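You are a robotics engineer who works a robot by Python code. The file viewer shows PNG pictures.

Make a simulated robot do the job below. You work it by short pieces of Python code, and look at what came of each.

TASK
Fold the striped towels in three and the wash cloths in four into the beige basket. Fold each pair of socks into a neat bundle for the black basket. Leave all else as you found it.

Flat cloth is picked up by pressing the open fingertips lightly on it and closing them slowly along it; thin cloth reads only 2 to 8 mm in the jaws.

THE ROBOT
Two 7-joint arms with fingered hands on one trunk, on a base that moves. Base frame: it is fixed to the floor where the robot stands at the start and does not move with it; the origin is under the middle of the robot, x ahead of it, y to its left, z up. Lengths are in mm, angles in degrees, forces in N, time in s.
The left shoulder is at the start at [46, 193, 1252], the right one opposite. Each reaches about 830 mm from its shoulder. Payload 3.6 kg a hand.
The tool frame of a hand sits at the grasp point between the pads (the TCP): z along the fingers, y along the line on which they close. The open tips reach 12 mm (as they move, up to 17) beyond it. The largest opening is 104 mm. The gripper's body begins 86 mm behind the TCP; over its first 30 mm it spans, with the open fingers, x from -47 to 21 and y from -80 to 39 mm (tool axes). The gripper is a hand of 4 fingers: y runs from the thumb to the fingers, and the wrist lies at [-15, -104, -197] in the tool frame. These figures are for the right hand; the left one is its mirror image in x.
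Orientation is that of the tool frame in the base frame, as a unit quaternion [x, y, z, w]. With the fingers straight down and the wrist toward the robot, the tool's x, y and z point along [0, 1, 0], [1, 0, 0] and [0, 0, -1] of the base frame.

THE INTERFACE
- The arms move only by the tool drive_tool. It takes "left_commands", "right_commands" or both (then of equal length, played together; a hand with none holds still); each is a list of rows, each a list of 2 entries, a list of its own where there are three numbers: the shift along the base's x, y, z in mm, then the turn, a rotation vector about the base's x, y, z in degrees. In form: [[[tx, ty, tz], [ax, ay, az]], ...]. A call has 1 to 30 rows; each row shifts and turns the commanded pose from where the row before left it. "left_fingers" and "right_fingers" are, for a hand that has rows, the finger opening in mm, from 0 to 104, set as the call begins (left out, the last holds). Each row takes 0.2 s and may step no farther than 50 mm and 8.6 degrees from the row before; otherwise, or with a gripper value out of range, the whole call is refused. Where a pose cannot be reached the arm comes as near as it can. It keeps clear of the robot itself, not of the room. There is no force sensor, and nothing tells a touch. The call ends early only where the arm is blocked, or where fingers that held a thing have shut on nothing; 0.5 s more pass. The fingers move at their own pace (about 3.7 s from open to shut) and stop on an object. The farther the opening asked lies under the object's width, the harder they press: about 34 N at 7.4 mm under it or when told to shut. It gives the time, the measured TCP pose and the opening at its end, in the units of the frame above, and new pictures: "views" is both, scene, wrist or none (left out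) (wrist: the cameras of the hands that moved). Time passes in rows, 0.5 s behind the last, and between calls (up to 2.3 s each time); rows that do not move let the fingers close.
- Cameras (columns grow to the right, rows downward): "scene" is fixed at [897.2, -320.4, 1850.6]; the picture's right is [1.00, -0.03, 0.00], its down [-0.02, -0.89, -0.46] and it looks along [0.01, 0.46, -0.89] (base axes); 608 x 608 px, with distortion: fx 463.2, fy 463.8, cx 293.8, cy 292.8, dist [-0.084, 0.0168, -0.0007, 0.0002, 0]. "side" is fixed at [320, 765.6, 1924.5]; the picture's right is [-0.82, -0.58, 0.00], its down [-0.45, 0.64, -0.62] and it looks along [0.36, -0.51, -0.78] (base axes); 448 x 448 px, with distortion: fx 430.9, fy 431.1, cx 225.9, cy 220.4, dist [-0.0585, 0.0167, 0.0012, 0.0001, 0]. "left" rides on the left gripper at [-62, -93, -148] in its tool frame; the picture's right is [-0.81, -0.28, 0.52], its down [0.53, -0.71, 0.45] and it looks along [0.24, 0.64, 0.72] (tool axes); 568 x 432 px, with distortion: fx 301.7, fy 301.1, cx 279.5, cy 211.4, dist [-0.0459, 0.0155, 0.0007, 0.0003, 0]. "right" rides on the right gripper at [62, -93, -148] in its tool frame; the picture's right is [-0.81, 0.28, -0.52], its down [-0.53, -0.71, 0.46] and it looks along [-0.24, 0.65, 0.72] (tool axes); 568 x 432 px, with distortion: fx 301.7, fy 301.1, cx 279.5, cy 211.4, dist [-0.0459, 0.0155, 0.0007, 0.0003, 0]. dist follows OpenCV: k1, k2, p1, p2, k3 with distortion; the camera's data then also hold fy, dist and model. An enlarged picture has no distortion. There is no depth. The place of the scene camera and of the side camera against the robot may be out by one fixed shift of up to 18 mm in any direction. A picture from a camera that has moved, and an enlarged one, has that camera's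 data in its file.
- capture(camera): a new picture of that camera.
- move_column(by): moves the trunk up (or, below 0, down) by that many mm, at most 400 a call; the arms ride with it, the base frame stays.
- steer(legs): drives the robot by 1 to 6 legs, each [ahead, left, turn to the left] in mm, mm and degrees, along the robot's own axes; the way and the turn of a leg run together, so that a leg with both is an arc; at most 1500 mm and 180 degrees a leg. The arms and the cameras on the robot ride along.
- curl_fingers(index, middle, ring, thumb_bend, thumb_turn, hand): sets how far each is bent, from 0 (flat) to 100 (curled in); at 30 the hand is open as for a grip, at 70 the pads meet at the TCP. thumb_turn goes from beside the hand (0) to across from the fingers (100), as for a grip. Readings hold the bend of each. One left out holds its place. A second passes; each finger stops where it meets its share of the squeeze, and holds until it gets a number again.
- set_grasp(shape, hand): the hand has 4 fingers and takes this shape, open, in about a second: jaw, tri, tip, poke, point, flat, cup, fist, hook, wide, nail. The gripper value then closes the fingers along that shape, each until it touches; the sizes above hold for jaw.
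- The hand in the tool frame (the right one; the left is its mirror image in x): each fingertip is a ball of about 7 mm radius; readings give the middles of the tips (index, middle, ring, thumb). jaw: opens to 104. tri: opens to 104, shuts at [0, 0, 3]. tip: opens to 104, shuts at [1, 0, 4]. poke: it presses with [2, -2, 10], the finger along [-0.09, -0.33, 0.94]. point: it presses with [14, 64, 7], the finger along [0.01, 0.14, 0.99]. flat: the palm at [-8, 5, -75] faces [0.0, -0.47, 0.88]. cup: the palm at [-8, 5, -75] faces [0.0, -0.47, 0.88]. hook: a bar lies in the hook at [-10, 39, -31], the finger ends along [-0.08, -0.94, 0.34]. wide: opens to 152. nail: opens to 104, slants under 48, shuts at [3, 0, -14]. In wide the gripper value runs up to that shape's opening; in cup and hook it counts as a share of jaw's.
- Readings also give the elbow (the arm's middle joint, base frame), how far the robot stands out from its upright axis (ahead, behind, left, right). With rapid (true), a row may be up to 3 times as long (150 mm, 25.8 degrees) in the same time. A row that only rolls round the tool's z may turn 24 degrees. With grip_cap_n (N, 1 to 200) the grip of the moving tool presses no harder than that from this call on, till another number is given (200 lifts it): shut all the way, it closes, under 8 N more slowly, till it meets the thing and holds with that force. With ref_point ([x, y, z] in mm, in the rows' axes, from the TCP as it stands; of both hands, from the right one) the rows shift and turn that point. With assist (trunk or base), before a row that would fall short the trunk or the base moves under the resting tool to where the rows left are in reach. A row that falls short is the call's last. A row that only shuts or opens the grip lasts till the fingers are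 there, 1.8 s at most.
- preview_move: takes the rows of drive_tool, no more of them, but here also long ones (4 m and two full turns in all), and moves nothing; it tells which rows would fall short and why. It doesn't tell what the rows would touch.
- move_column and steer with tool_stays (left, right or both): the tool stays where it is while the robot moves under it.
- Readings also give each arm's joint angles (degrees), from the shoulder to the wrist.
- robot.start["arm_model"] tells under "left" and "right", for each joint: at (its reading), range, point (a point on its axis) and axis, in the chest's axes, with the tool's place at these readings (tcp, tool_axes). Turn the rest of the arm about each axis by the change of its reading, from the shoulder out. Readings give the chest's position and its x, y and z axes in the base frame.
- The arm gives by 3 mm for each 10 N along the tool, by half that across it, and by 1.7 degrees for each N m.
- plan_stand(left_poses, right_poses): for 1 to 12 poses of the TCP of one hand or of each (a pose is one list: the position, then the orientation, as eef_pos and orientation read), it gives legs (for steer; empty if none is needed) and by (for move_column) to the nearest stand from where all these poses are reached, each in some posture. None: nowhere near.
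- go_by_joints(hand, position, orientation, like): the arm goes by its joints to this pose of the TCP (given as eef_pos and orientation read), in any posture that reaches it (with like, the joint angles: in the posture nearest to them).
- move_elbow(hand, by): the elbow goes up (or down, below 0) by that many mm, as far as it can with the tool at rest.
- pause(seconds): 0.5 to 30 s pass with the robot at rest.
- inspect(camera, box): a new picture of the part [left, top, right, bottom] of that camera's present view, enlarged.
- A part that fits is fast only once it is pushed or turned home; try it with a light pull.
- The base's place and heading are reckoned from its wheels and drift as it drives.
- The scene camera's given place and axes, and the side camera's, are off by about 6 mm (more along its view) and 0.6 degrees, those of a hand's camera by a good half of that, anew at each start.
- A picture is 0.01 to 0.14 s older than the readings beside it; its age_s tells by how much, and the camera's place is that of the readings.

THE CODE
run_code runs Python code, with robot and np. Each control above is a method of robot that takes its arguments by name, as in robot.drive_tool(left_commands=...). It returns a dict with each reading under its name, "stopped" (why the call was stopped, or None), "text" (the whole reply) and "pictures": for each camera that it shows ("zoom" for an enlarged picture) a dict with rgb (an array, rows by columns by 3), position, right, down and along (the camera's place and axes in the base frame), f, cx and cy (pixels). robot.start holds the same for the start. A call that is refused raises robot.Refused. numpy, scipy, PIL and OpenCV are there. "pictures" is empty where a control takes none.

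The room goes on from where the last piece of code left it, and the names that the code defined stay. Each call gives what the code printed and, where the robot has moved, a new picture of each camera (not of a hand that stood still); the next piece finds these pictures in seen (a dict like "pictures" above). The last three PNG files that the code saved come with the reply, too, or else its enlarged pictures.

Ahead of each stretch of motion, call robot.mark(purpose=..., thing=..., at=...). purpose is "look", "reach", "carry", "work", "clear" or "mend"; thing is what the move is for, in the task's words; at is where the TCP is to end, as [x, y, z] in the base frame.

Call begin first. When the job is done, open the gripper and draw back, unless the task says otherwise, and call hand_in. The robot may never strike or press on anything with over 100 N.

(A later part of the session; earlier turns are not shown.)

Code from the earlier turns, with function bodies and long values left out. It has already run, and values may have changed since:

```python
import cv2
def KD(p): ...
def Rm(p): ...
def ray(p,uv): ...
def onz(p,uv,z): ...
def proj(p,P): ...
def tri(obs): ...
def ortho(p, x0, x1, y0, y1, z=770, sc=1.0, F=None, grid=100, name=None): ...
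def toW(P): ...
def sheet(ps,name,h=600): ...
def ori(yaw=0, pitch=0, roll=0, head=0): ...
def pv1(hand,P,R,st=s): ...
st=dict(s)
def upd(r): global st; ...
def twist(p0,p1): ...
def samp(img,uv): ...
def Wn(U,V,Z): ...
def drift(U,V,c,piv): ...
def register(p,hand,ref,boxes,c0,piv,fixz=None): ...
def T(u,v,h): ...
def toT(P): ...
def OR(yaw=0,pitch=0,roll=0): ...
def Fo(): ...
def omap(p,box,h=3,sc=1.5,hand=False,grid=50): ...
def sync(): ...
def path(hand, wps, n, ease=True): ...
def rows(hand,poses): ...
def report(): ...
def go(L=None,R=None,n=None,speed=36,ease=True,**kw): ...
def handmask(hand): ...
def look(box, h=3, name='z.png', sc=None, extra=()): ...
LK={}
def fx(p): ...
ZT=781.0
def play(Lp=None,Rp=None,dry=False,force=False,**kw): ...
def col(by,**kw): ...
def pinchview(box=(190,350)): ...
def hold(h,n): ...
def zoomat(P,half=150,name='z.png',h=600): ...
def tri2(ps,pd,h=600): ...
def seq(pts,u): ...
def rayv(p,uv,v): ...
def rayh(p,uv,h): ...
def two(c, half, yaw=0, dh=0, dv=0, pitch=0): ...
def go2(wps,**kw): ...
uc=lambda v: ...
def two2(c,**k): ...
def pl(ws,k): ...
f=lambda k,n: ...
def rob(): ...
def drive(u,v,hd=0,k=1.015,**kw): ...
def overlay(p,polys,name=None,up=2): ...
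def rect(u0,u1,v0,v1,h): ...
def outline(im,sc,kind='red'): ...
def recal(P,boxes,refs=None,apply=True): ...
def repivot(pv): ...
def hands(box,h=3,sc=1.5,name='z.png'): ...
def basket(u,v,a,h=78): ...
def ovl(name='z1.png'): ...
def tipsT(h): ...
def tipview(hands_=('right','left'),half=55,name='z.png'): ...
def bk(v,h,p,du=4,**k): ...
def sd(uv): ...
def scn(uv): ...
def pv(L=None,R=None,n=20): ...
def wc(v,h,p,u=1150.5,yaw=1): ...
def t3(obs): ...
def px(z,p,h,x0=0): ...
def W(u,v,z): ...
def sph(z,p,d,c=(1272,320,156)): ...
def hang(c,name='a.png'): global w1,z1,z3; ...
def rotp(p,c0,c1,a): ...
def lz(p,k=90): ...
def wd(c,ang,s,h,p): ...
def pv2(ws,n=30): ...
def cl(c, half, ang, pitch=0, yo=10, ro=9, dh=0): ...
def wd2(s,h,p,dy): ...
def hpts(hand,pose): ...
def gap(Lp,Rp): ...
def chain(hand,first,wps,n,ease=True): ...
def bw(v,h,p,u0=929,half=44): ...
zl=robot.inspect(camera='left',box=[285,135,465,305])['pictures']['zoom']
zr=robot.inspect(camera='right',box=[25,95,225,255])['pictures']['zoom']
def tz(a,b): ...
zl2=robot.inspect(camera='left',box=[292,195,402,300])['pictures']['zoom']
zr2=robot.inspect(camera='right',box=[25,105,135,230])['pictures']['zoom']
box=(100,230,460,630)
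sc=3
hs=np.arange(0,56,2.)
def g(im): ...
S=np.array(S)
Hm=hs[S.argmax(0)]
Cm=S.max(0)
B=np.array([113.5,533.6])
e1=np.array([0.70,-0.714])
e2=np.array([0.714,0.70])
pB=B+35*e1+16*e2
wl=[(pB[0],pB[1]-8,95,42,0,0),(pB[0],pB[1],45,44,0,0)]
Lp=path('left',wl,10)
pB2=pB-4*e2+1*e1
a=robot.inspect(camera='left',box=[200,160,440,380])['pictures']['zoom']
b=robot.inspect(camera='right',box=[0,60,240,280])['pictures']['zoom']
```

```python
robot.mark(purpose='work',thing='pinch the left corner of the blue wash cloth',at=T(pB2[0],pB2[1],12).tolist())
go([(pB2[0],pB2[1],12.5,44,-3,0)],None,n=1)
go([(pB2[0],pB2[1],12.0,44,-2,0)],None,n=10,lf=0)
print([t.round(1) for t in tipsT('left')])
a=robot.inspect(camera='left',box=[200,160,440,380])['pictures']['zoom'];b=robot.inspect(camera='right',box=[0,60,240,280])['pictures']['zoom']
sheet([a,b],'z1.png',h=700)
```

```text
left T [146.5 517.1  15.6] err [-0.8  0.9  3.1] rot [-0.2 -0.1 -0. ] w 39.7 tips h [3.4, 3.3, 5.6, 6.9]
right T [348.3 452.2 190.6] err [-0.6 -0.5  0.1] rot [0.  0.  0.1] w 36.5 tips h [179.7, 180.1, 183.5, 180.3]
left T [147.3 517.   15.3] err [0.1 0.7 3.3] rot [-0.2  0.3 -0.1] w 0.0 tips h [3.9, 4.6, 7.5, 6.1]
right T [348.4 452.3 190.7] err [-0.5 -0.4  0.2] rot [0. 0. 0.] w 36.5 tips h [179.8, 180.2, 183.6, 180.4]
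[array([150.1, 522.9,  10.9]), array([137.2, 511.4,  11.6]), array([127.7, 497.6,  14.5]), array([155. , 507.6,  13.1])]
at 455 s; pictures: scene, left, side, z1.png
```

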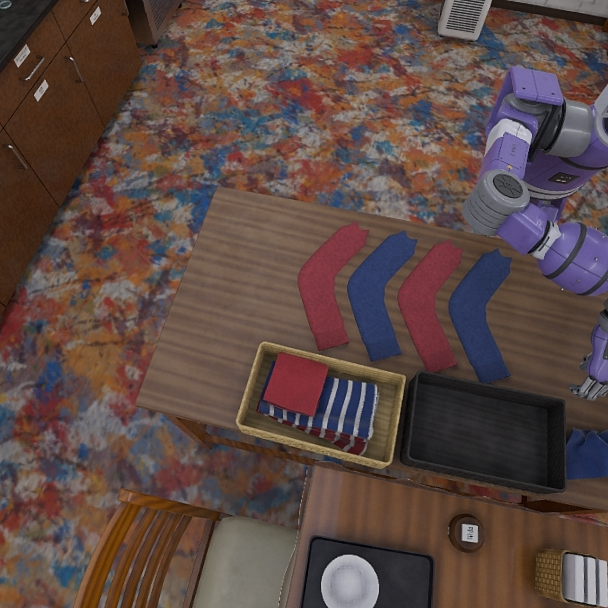

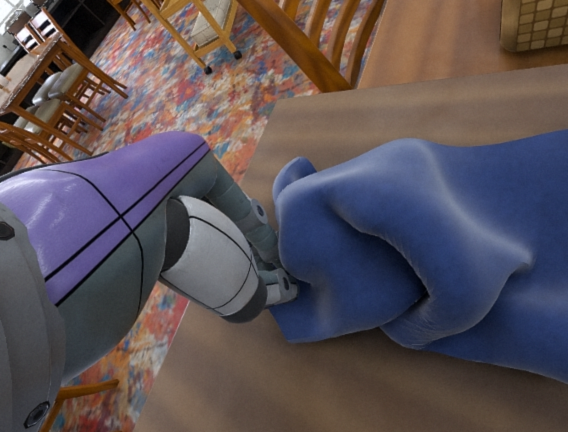

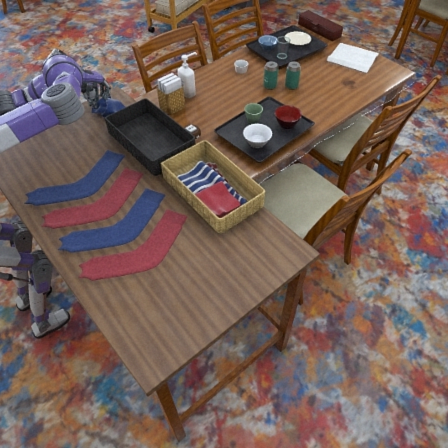

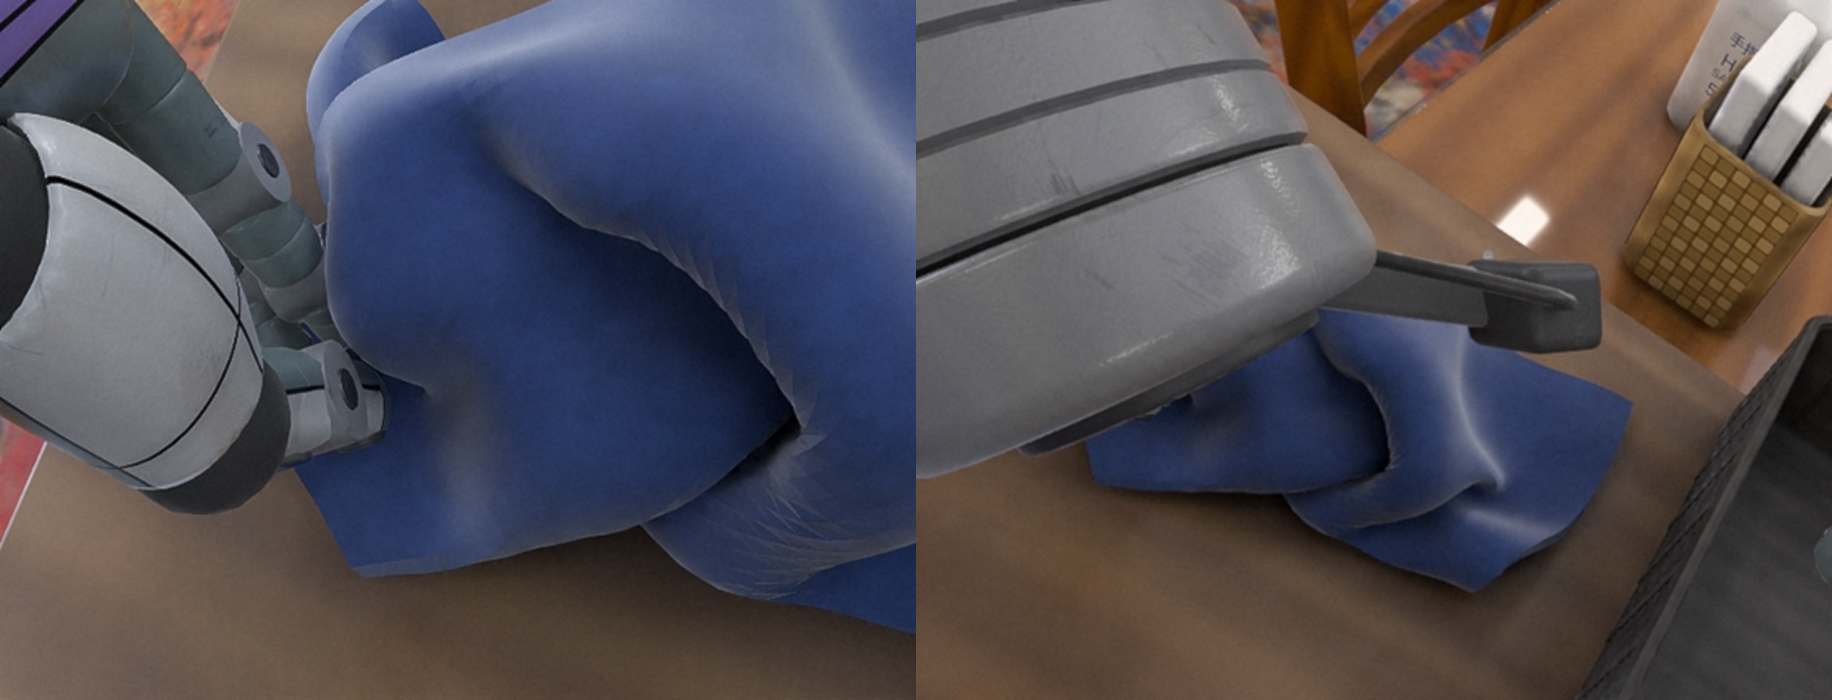

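```python
wl=[(142,508,38,44,0,0),(118,445,50,38,0,0)]
robot.mark(purpose='work',thing='open out the blue wash cloth',at=T(118,445,50).tolist())
go(wl,None,n=9)
print([t.round(1) for t in tipsT('left')])
a=robot.inspect(camera='left',box=[200,80,560,380])['pictures']['zoom'];b=robot.inspect(camera='right',box=[0,60,240,280])['pictures']['zoom']
sheet([a,b],'z1.png',h=700)
```

```text
left T [116.9 445.2  50. ] err [-1.1  0.2  0. ] rot [0.  0.  0.3] w 0.0 tips h [37.3, 39.5, 42.4, 41.3]
right T [348.4 452.7 190.5] err [-0.5  0.   0. ] rot [0. 0. 0.] w 36.5 tips h [179.6, 180.0, 183.4, 180.2]
[array([120.1, 452.4,  44.3]), array([108.2, 437.5,  46.5]), array([ 95.5, 427.8,  49.4]), array([123.4, 438.6,  48.3])]
at 457 s; pictures: scene, left, side, z1.png
```

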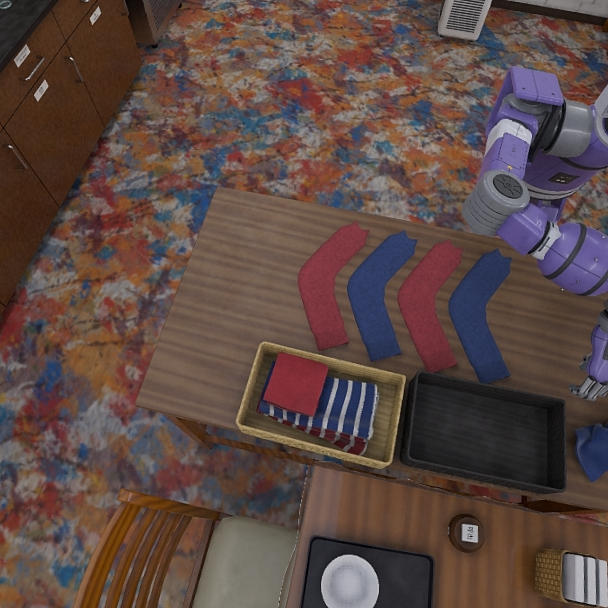

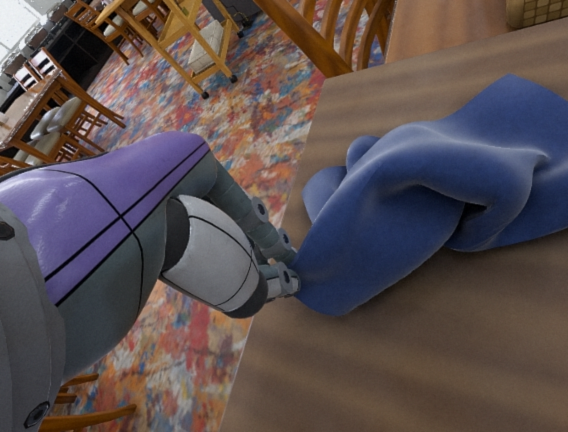

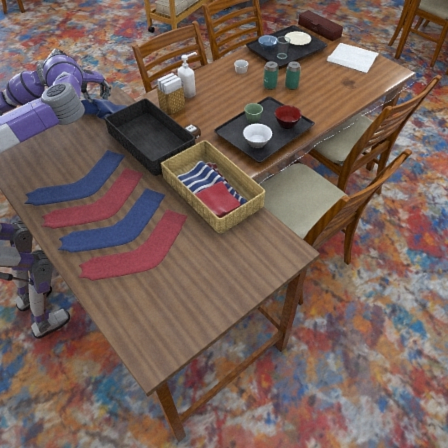

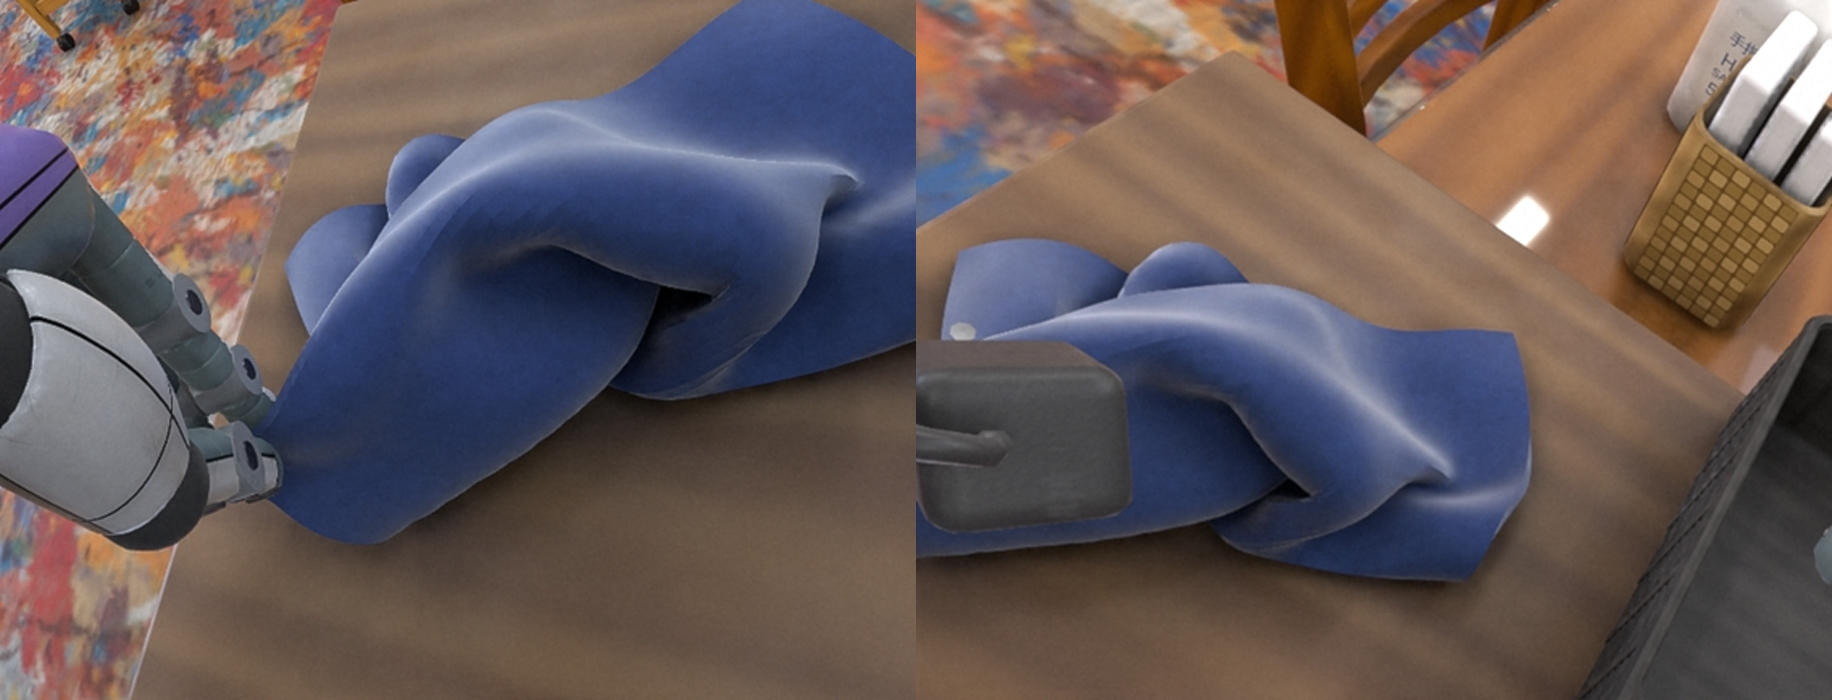

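```python
zl=robot.inspect(camera='left',box=[420,50,568,260])['pictures']['zoom'];zr=robot.inspect(camera='right',box=[90,120,210,255])['pictures']['zoom']
sheet([zl,zr],'z1.png',h=700)
look((140,340,480,680),h=3.4,name='z.png',sc=2.4,extra=('left','right'))
```

```text
at 457 s; pictures: z1.png, z.png
```

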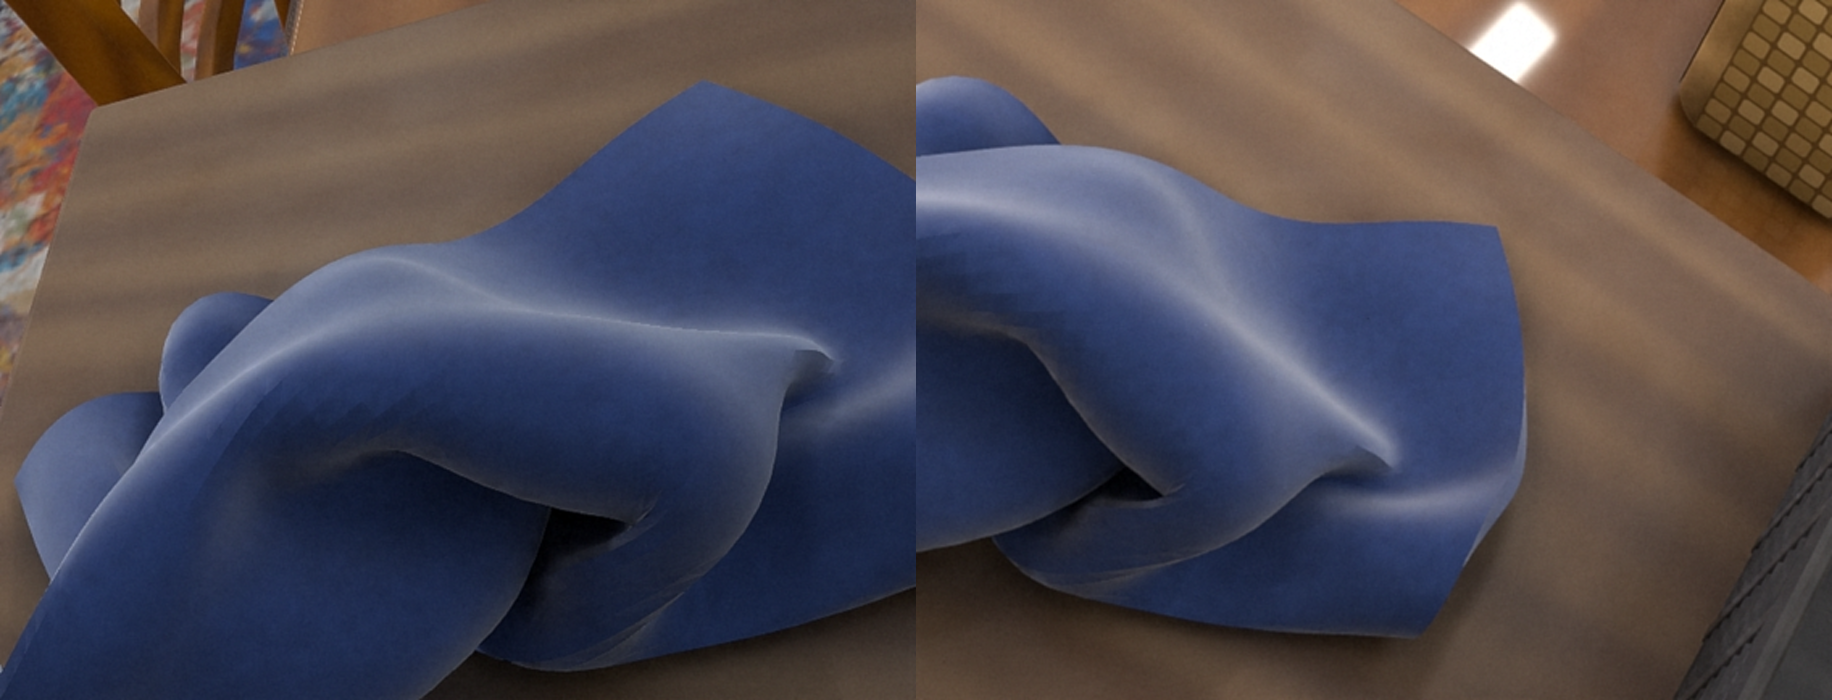

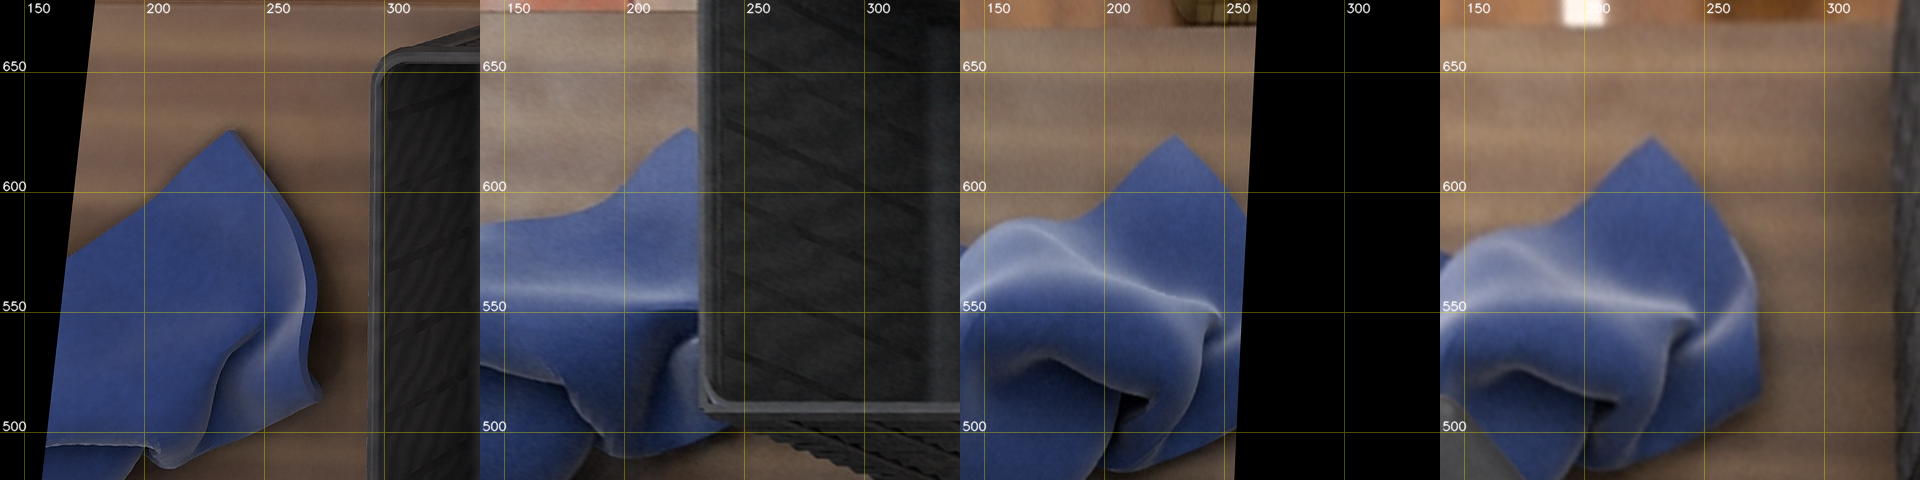

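```python
wl=[(115,300,42,40,0,0)];wr=[(275,450,130,45,0,0)]
Lp=path('left',wl,11);Rp=path('right',wr,11);print(gap(Lp,Rp))
robot.mark(purpose='work',thing='draw the blue wash cloth onto the free table',at=T(115,300,42).tolist())
play(Lp,Rp,rf=40)
look((60,340,280,560),h=3.4,name='z.png',sc=1.7,extra=('left','right'))
```

```text
[82, 80, 78, 78, 79, 82, 83, 83, 85, 87, 90]
left T [114.1 300.   42.3] err [-0.9 -0.   0.3] rot [-0.1 -0.1 -0.1] w 0.0 tips h [29.6, 31.8, 34.7, 33.6]
right T [273.7 450.1 130.6] err [-1.3  0.1  0.6] rot [0.1 0.1 0. ] w 40.9 tips h [120.2, 119.3, 122.7, 121.1]
at 460 s; pictures: scene, right, left, side, z.png
```

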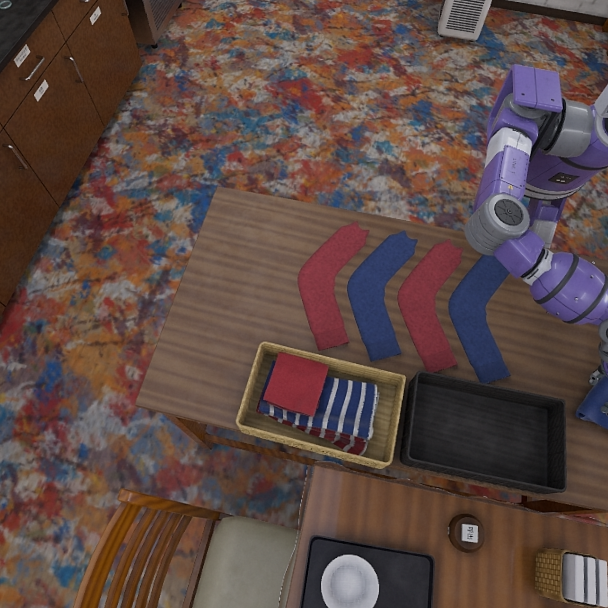

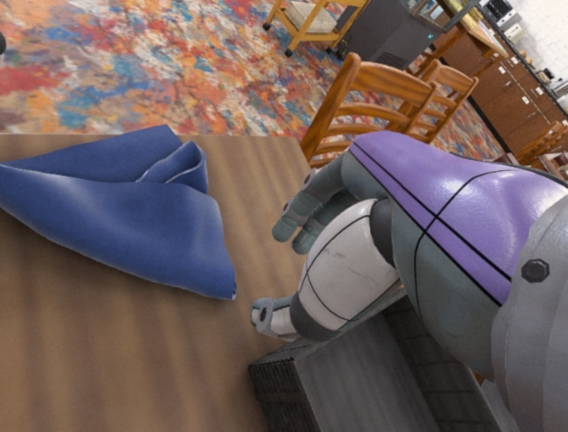

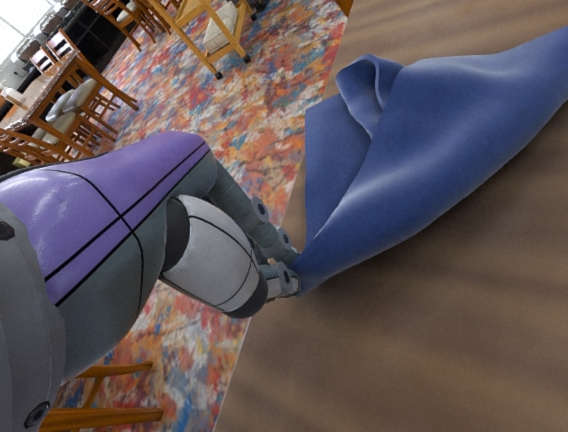

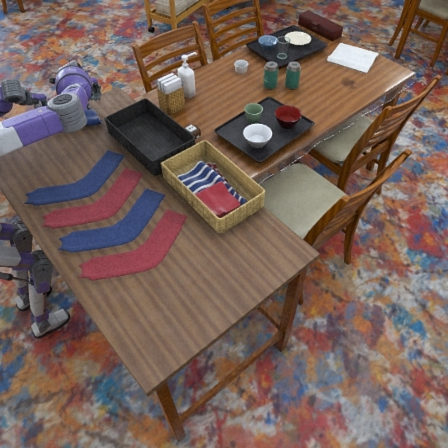

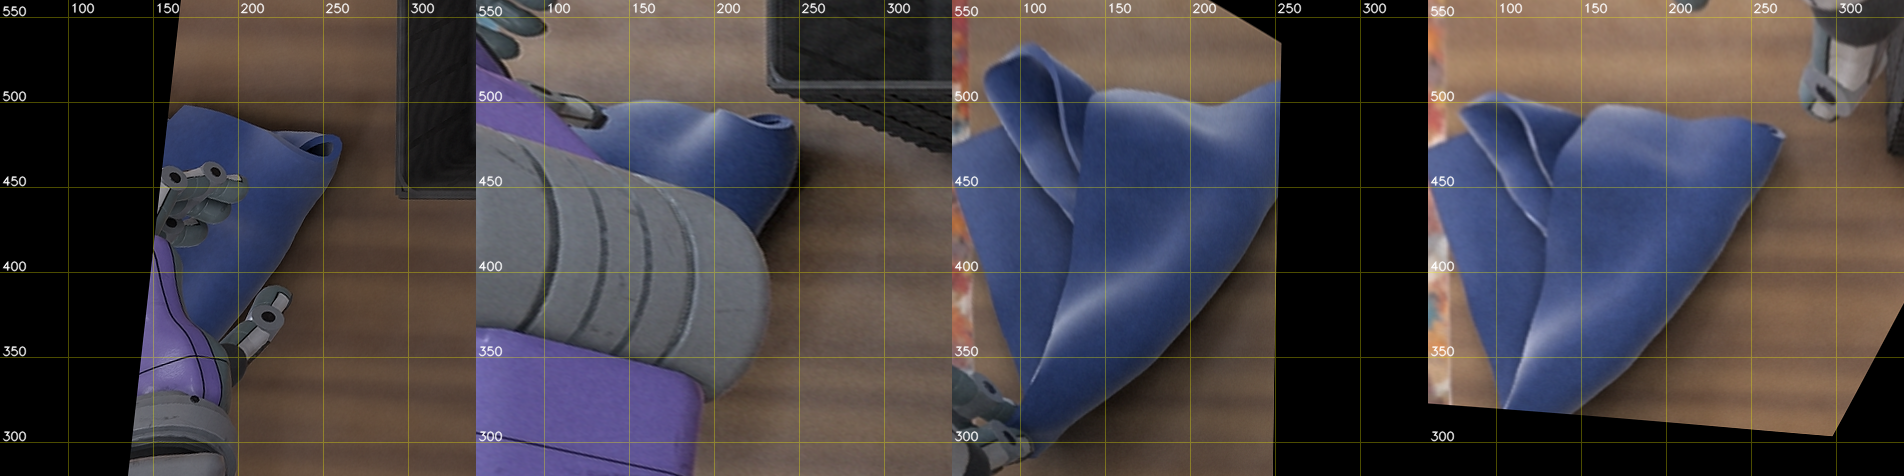

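```python
def sweep(za,zb,box,hs,sc=3,step=10,thr=.35,sig=14):
    S=[]
    def g(im):
        x=im.astype(np.float32).sum(2);x=np.log(x+10);return np.clip(cv2.GaussianBlur(x,(0,0),1.2)-cv2.GaussianBlur(x,(0,0),7),-.02,.02)
    G=lambda x:cv2.GaussianBlur(x,(0,0),sig)
    for h in hs:
        a=g(ortho(za,*box,z=ZT+h,sc=sc,F=Fo(),grid=0));b=g(ortho(zb,*box,z=ZT+h,sc=sc,F=Fo(),grid=0))
        S.append(G(a*b)/np.sqrt(G(a*a)*G(b*b)+1e-12))
    S=np.array(S);Hm=np.array(hs)[S.argmax(0)];Cm=S.max(0)
    us=range(box[0]+step,box[1],step)
    print('    ',*['%4d'%u for u in us])
    for v in range(box[3]-step,box[2],-step):
        print('%4d'%v,*[('%4d'%Hm[int((box[3]-v)*sc),int((u-box[0])*sc)] if Cm[int((box[3]-v)*sc),int((u-box[0])*sc)]>thr else '   .') for u in us])
zl=robot.inspect(camera='left',box=[320,30,530,190])['pictures']['zoom'];zr=robot.inspect(camera='right',box=[80,120,260,290])['pictures']['zoom']
sheet([zl,zr],'z1.png',h=700)
sweep(zl,zr,(110,260,400,520),np.arange(0,60,2.))
zoomat((190,480,10),70,'z.png',h=600)
```

```text
120  130  140  150  160  170  180  190  200  210  220  230  240  250
 510    .    .   46   38   30   28   22    .   10    .    .    .    .    .
 500   14   56   46   38    .   14   12   10   10    .    .    .    .    .
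 490   36   52   50   40   20   14   12   12   10   10   12    .    .    .
 480   36   36    .    .    .    .    .   50   48   42   12   34    .    .
 470   24   36   36    .    .    .    .   48   44   40   38    .    .    .
 460   44   24   24   32   36   34    .   34   26   38   20   18    .    .
 450   18   20   22   34   40   40   38   30   26   26   24   24    .    .
 440   18   20   22    .   48   40    .   32   32   28   44    .    .    .
 430   18   18    .    .    .    .   52   32    .   28   28    .    .    .
 420    .   18   18    .    .   32    .    .    .   28   28    .    .    .
 410    2    .   18    .   56   32    .   10   28   28   28    .    .    .
at 461 s; pictures: z1.png, z.png
```

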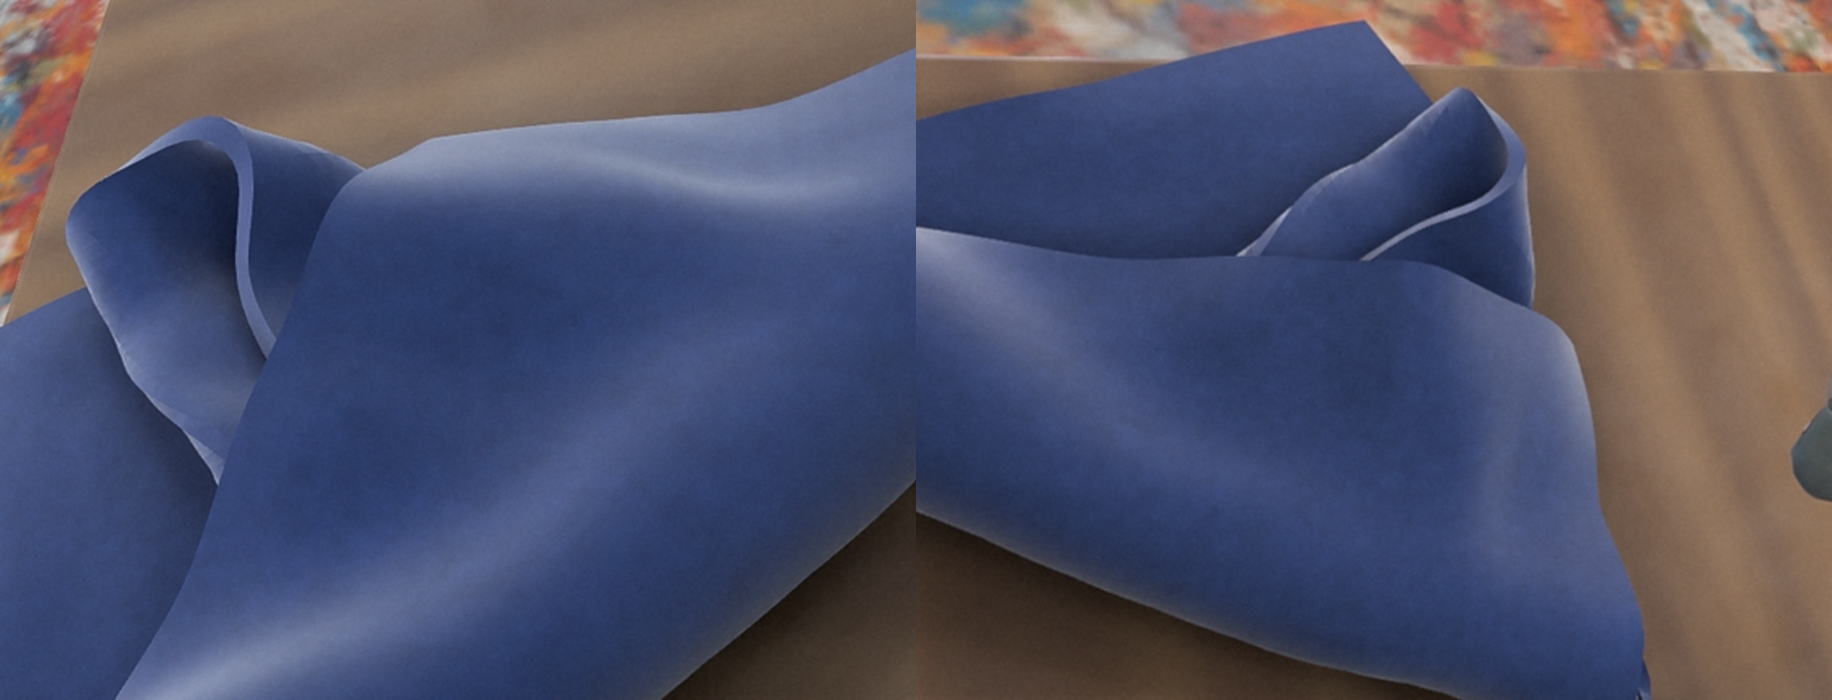

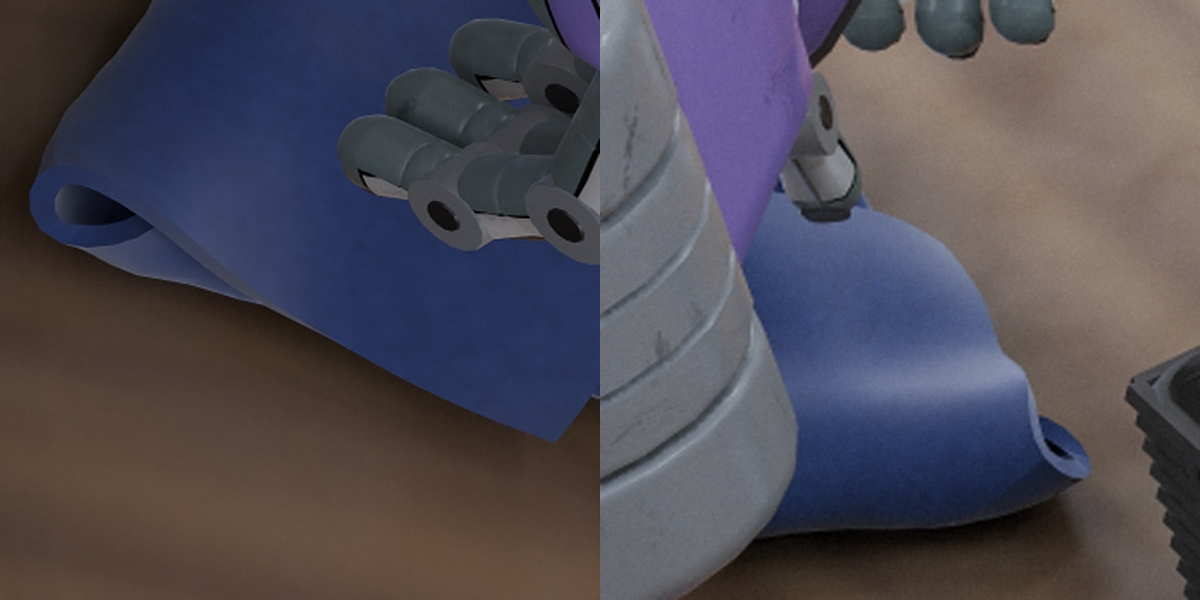

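```python
wl=[(135,335,150,34,0,0),(185,400,280,15,0,0),(200,420,345,0,0,0)];wr=[(390,380,170,52,15,0),(420,340,190,55,25,0)]
Lp=path('left',wl,16);Rp=path('right',wr,9);Rp+=Rp[-1:]*7;print(gap(Lp,Rp))
robot.mark(purpose='work',thing='let the blue wash cloth hang open',at=T(200,420,345).tolist())
play(Lp,Rp)
zoomat((200,420,170),210,'z.png',h=700)
```

```text
[89, 93, 105, 125, 130, 128, 131, 136, 141, 145, 154, 165, 180, 190, 194, 197]
left T [199.4 420.1 345.3] err [-0.6  0.1  0.3] rot [0.  0.  0.1] w 0.0 tips h [332.6, 335.2, 337.7, 336.6]
right T [418.9 340.  190. ] err [-1.1 -0.  -0. ] rot [-0.1  0.2 -0.1] w 40.9 tips h [191.5, 190.9, 194.4, 169.0]
at 465 s; pictures: scene, right, left, side, z.png
```

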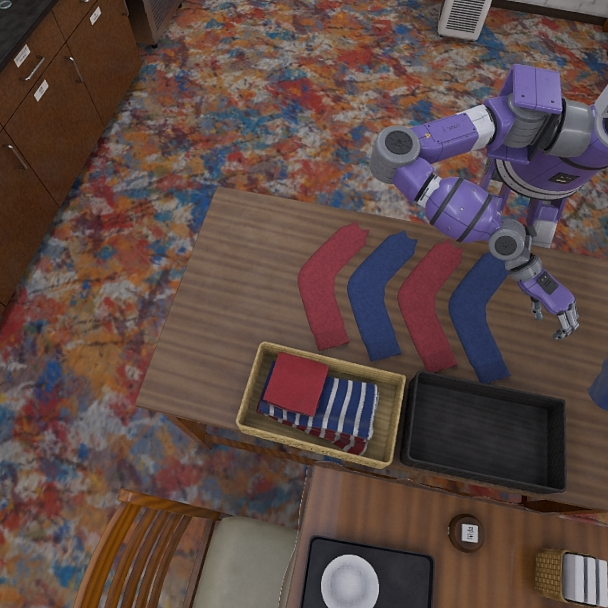

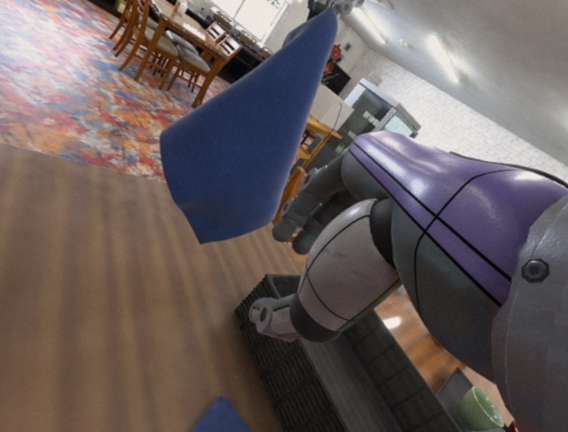

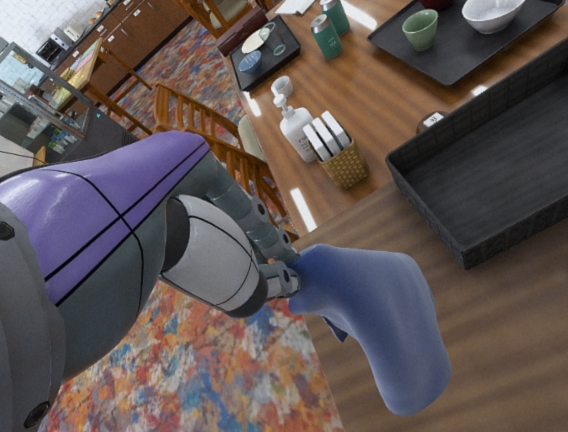

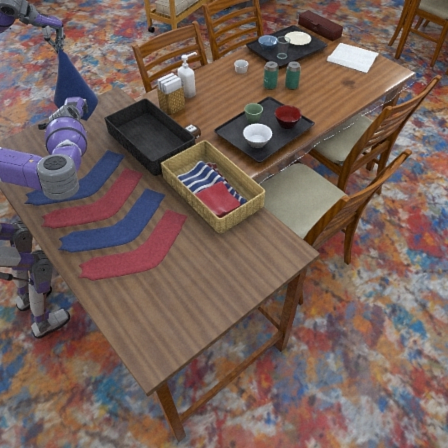

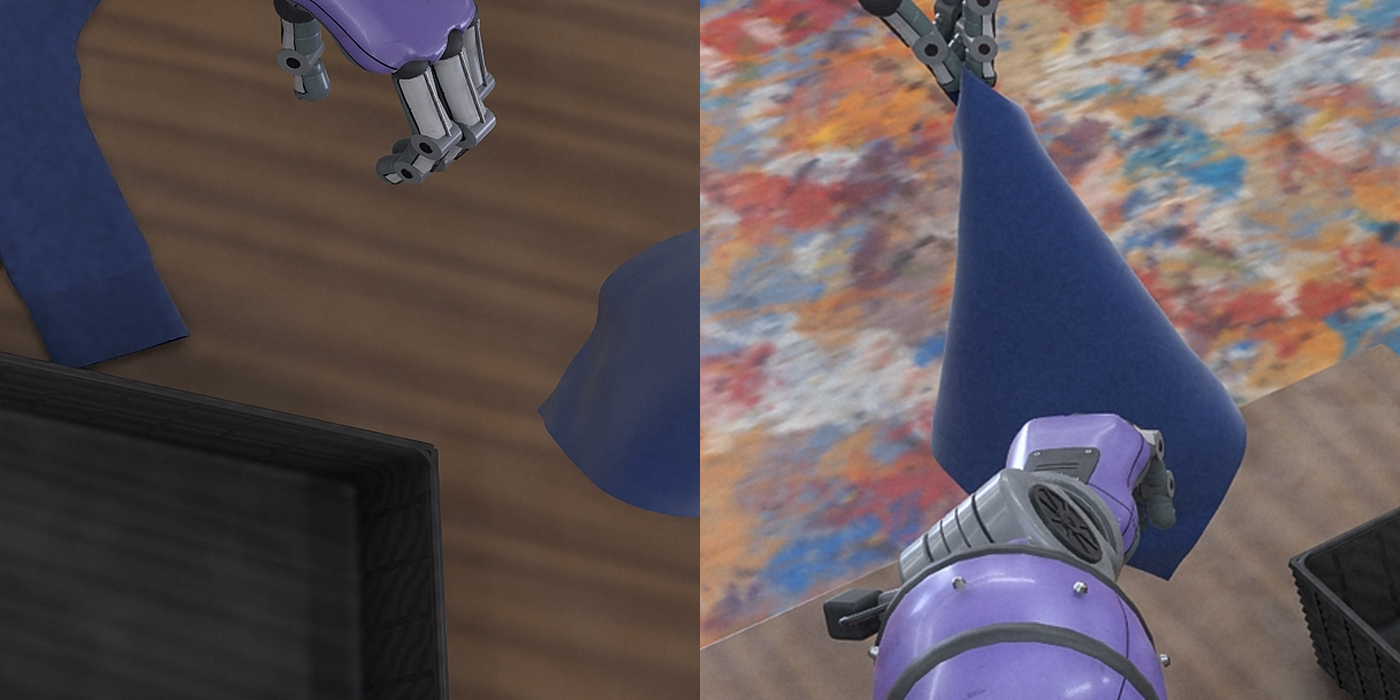

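```python
zl=robot.inspect(camera='left',box=[260,220,480,430])['pictures']['zoom'];zr=robot.inspect(camera='right',box=[130,0,380,260])['pictures']['zoom']
sheet([np.clip(zl['rgb']*1.3,0,255).astype(np.uint8),np.clip(zr['rgb']*1.6,0,255).astype(np.uint8)],'z1.png',h=720)
print('D',t3([(fx(LK['scene']),px(LK['scene'],(538,411),700)),(seen['right'],(201,244))]))
for h in (100,120,140,160): print(rayh(seen['left'],(343,341),h))
```

```text
D (array([254.6, 425. ,  39.4]), [2.9, 2.9])
[146.6 432.1 100. ]
[152.5 426.7 120. ]
[158.4 421.4 140. ]
[164.2 416.  160. ]
at 467 s; pictures: z1.png
```

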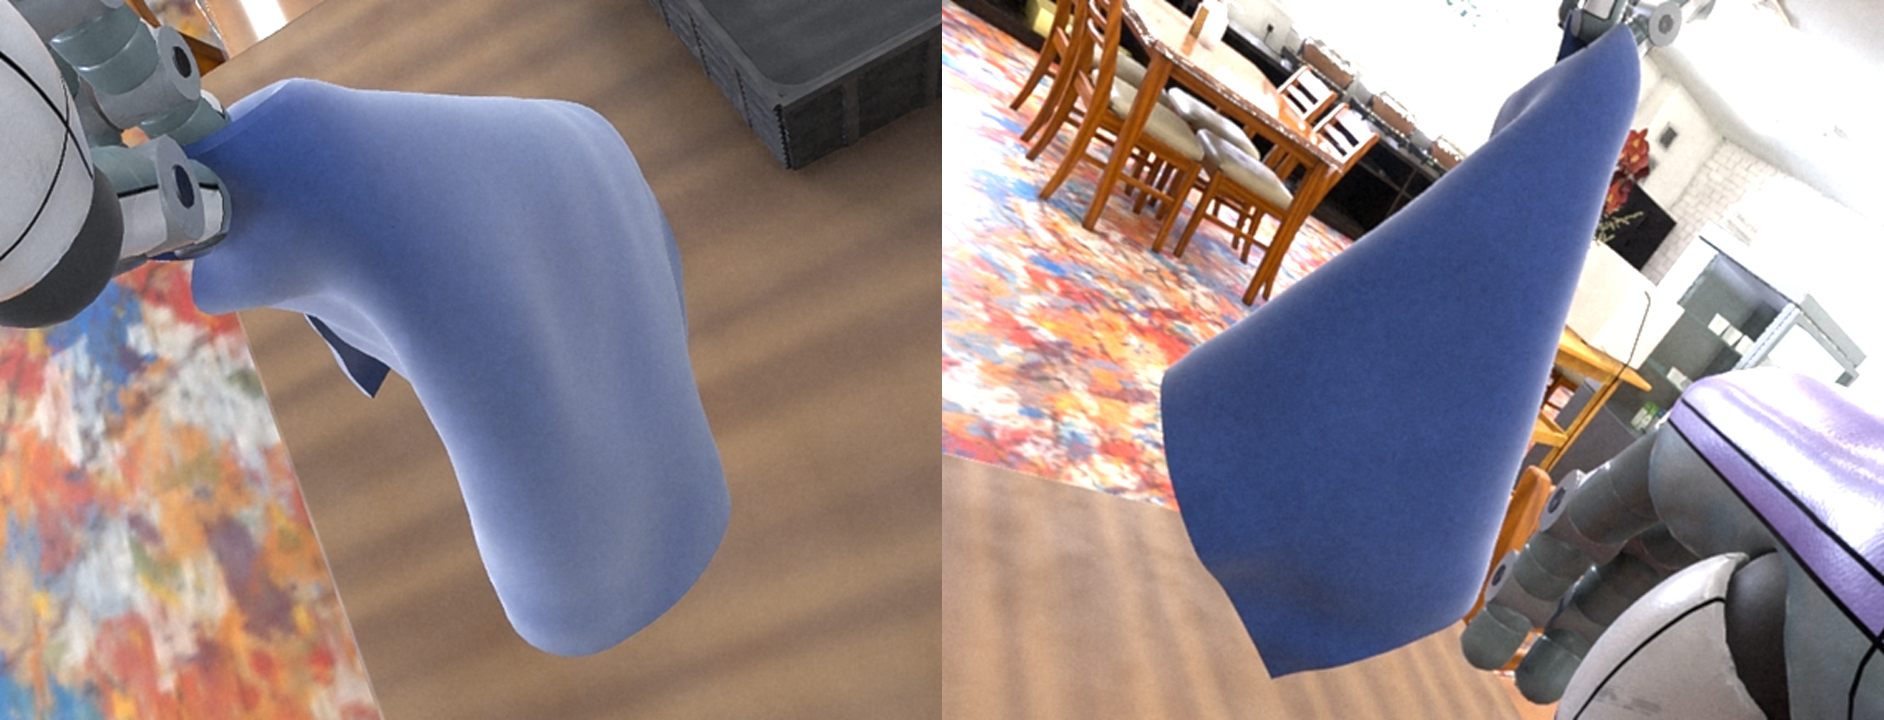

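```python
wl=[(350,320,345,-80,0,0)];wr=[(610,330,170,55,20,0)]
Lp=path('left',wl,15);Rp=path('right',wr,10);Rp+=Rp[-1:]*5;print(gap(Lp,Rp))
robot.mark(purpose='carry',thing='blue wash cloth to the free table',at=T(350,320,345).tolist())
play(Lp,Rp)
print(st["left joints allow a turn about the tool's z of"])
zoomat((350,320,170),190,'z.png',h=700)
zl=robot.inspect(camera='left',box=[260,220,480,430])['pictures']['zoom'];zr=robot.inspect(camera='right',box=[60,0,360,260])['pictures']['zoom']
sheet([np.clip(zl['rgb']*1.3,0,255).astype(np.uint8),np.clip(zr['rgb']*1.6,0,255).astype(np.uint8)],'z1.png',h=720)
```

```text
[204, 214, 225, 231, 237, 242, 246, 247, 245, 241, 228, 216, 208, 201, 196]
left T [349.4 319.4 344.6] err [-0.6 -0.6 -0.4] rot [-0.1  0.1 -0.2] w 0.0 tips h [331.9, 335.1, 337.0, 335.9]
right T [609.1 329.5 170.8] err [-0.9 -0.5  0.8] rot [-0.  -0.2  0.1] w 40.9 tips h [170.1, 169.4, 172.8, 151.8]
[130.0, -210.0]
at 471 s; pictures: scene, right, left, side, z.png, z1.png
```

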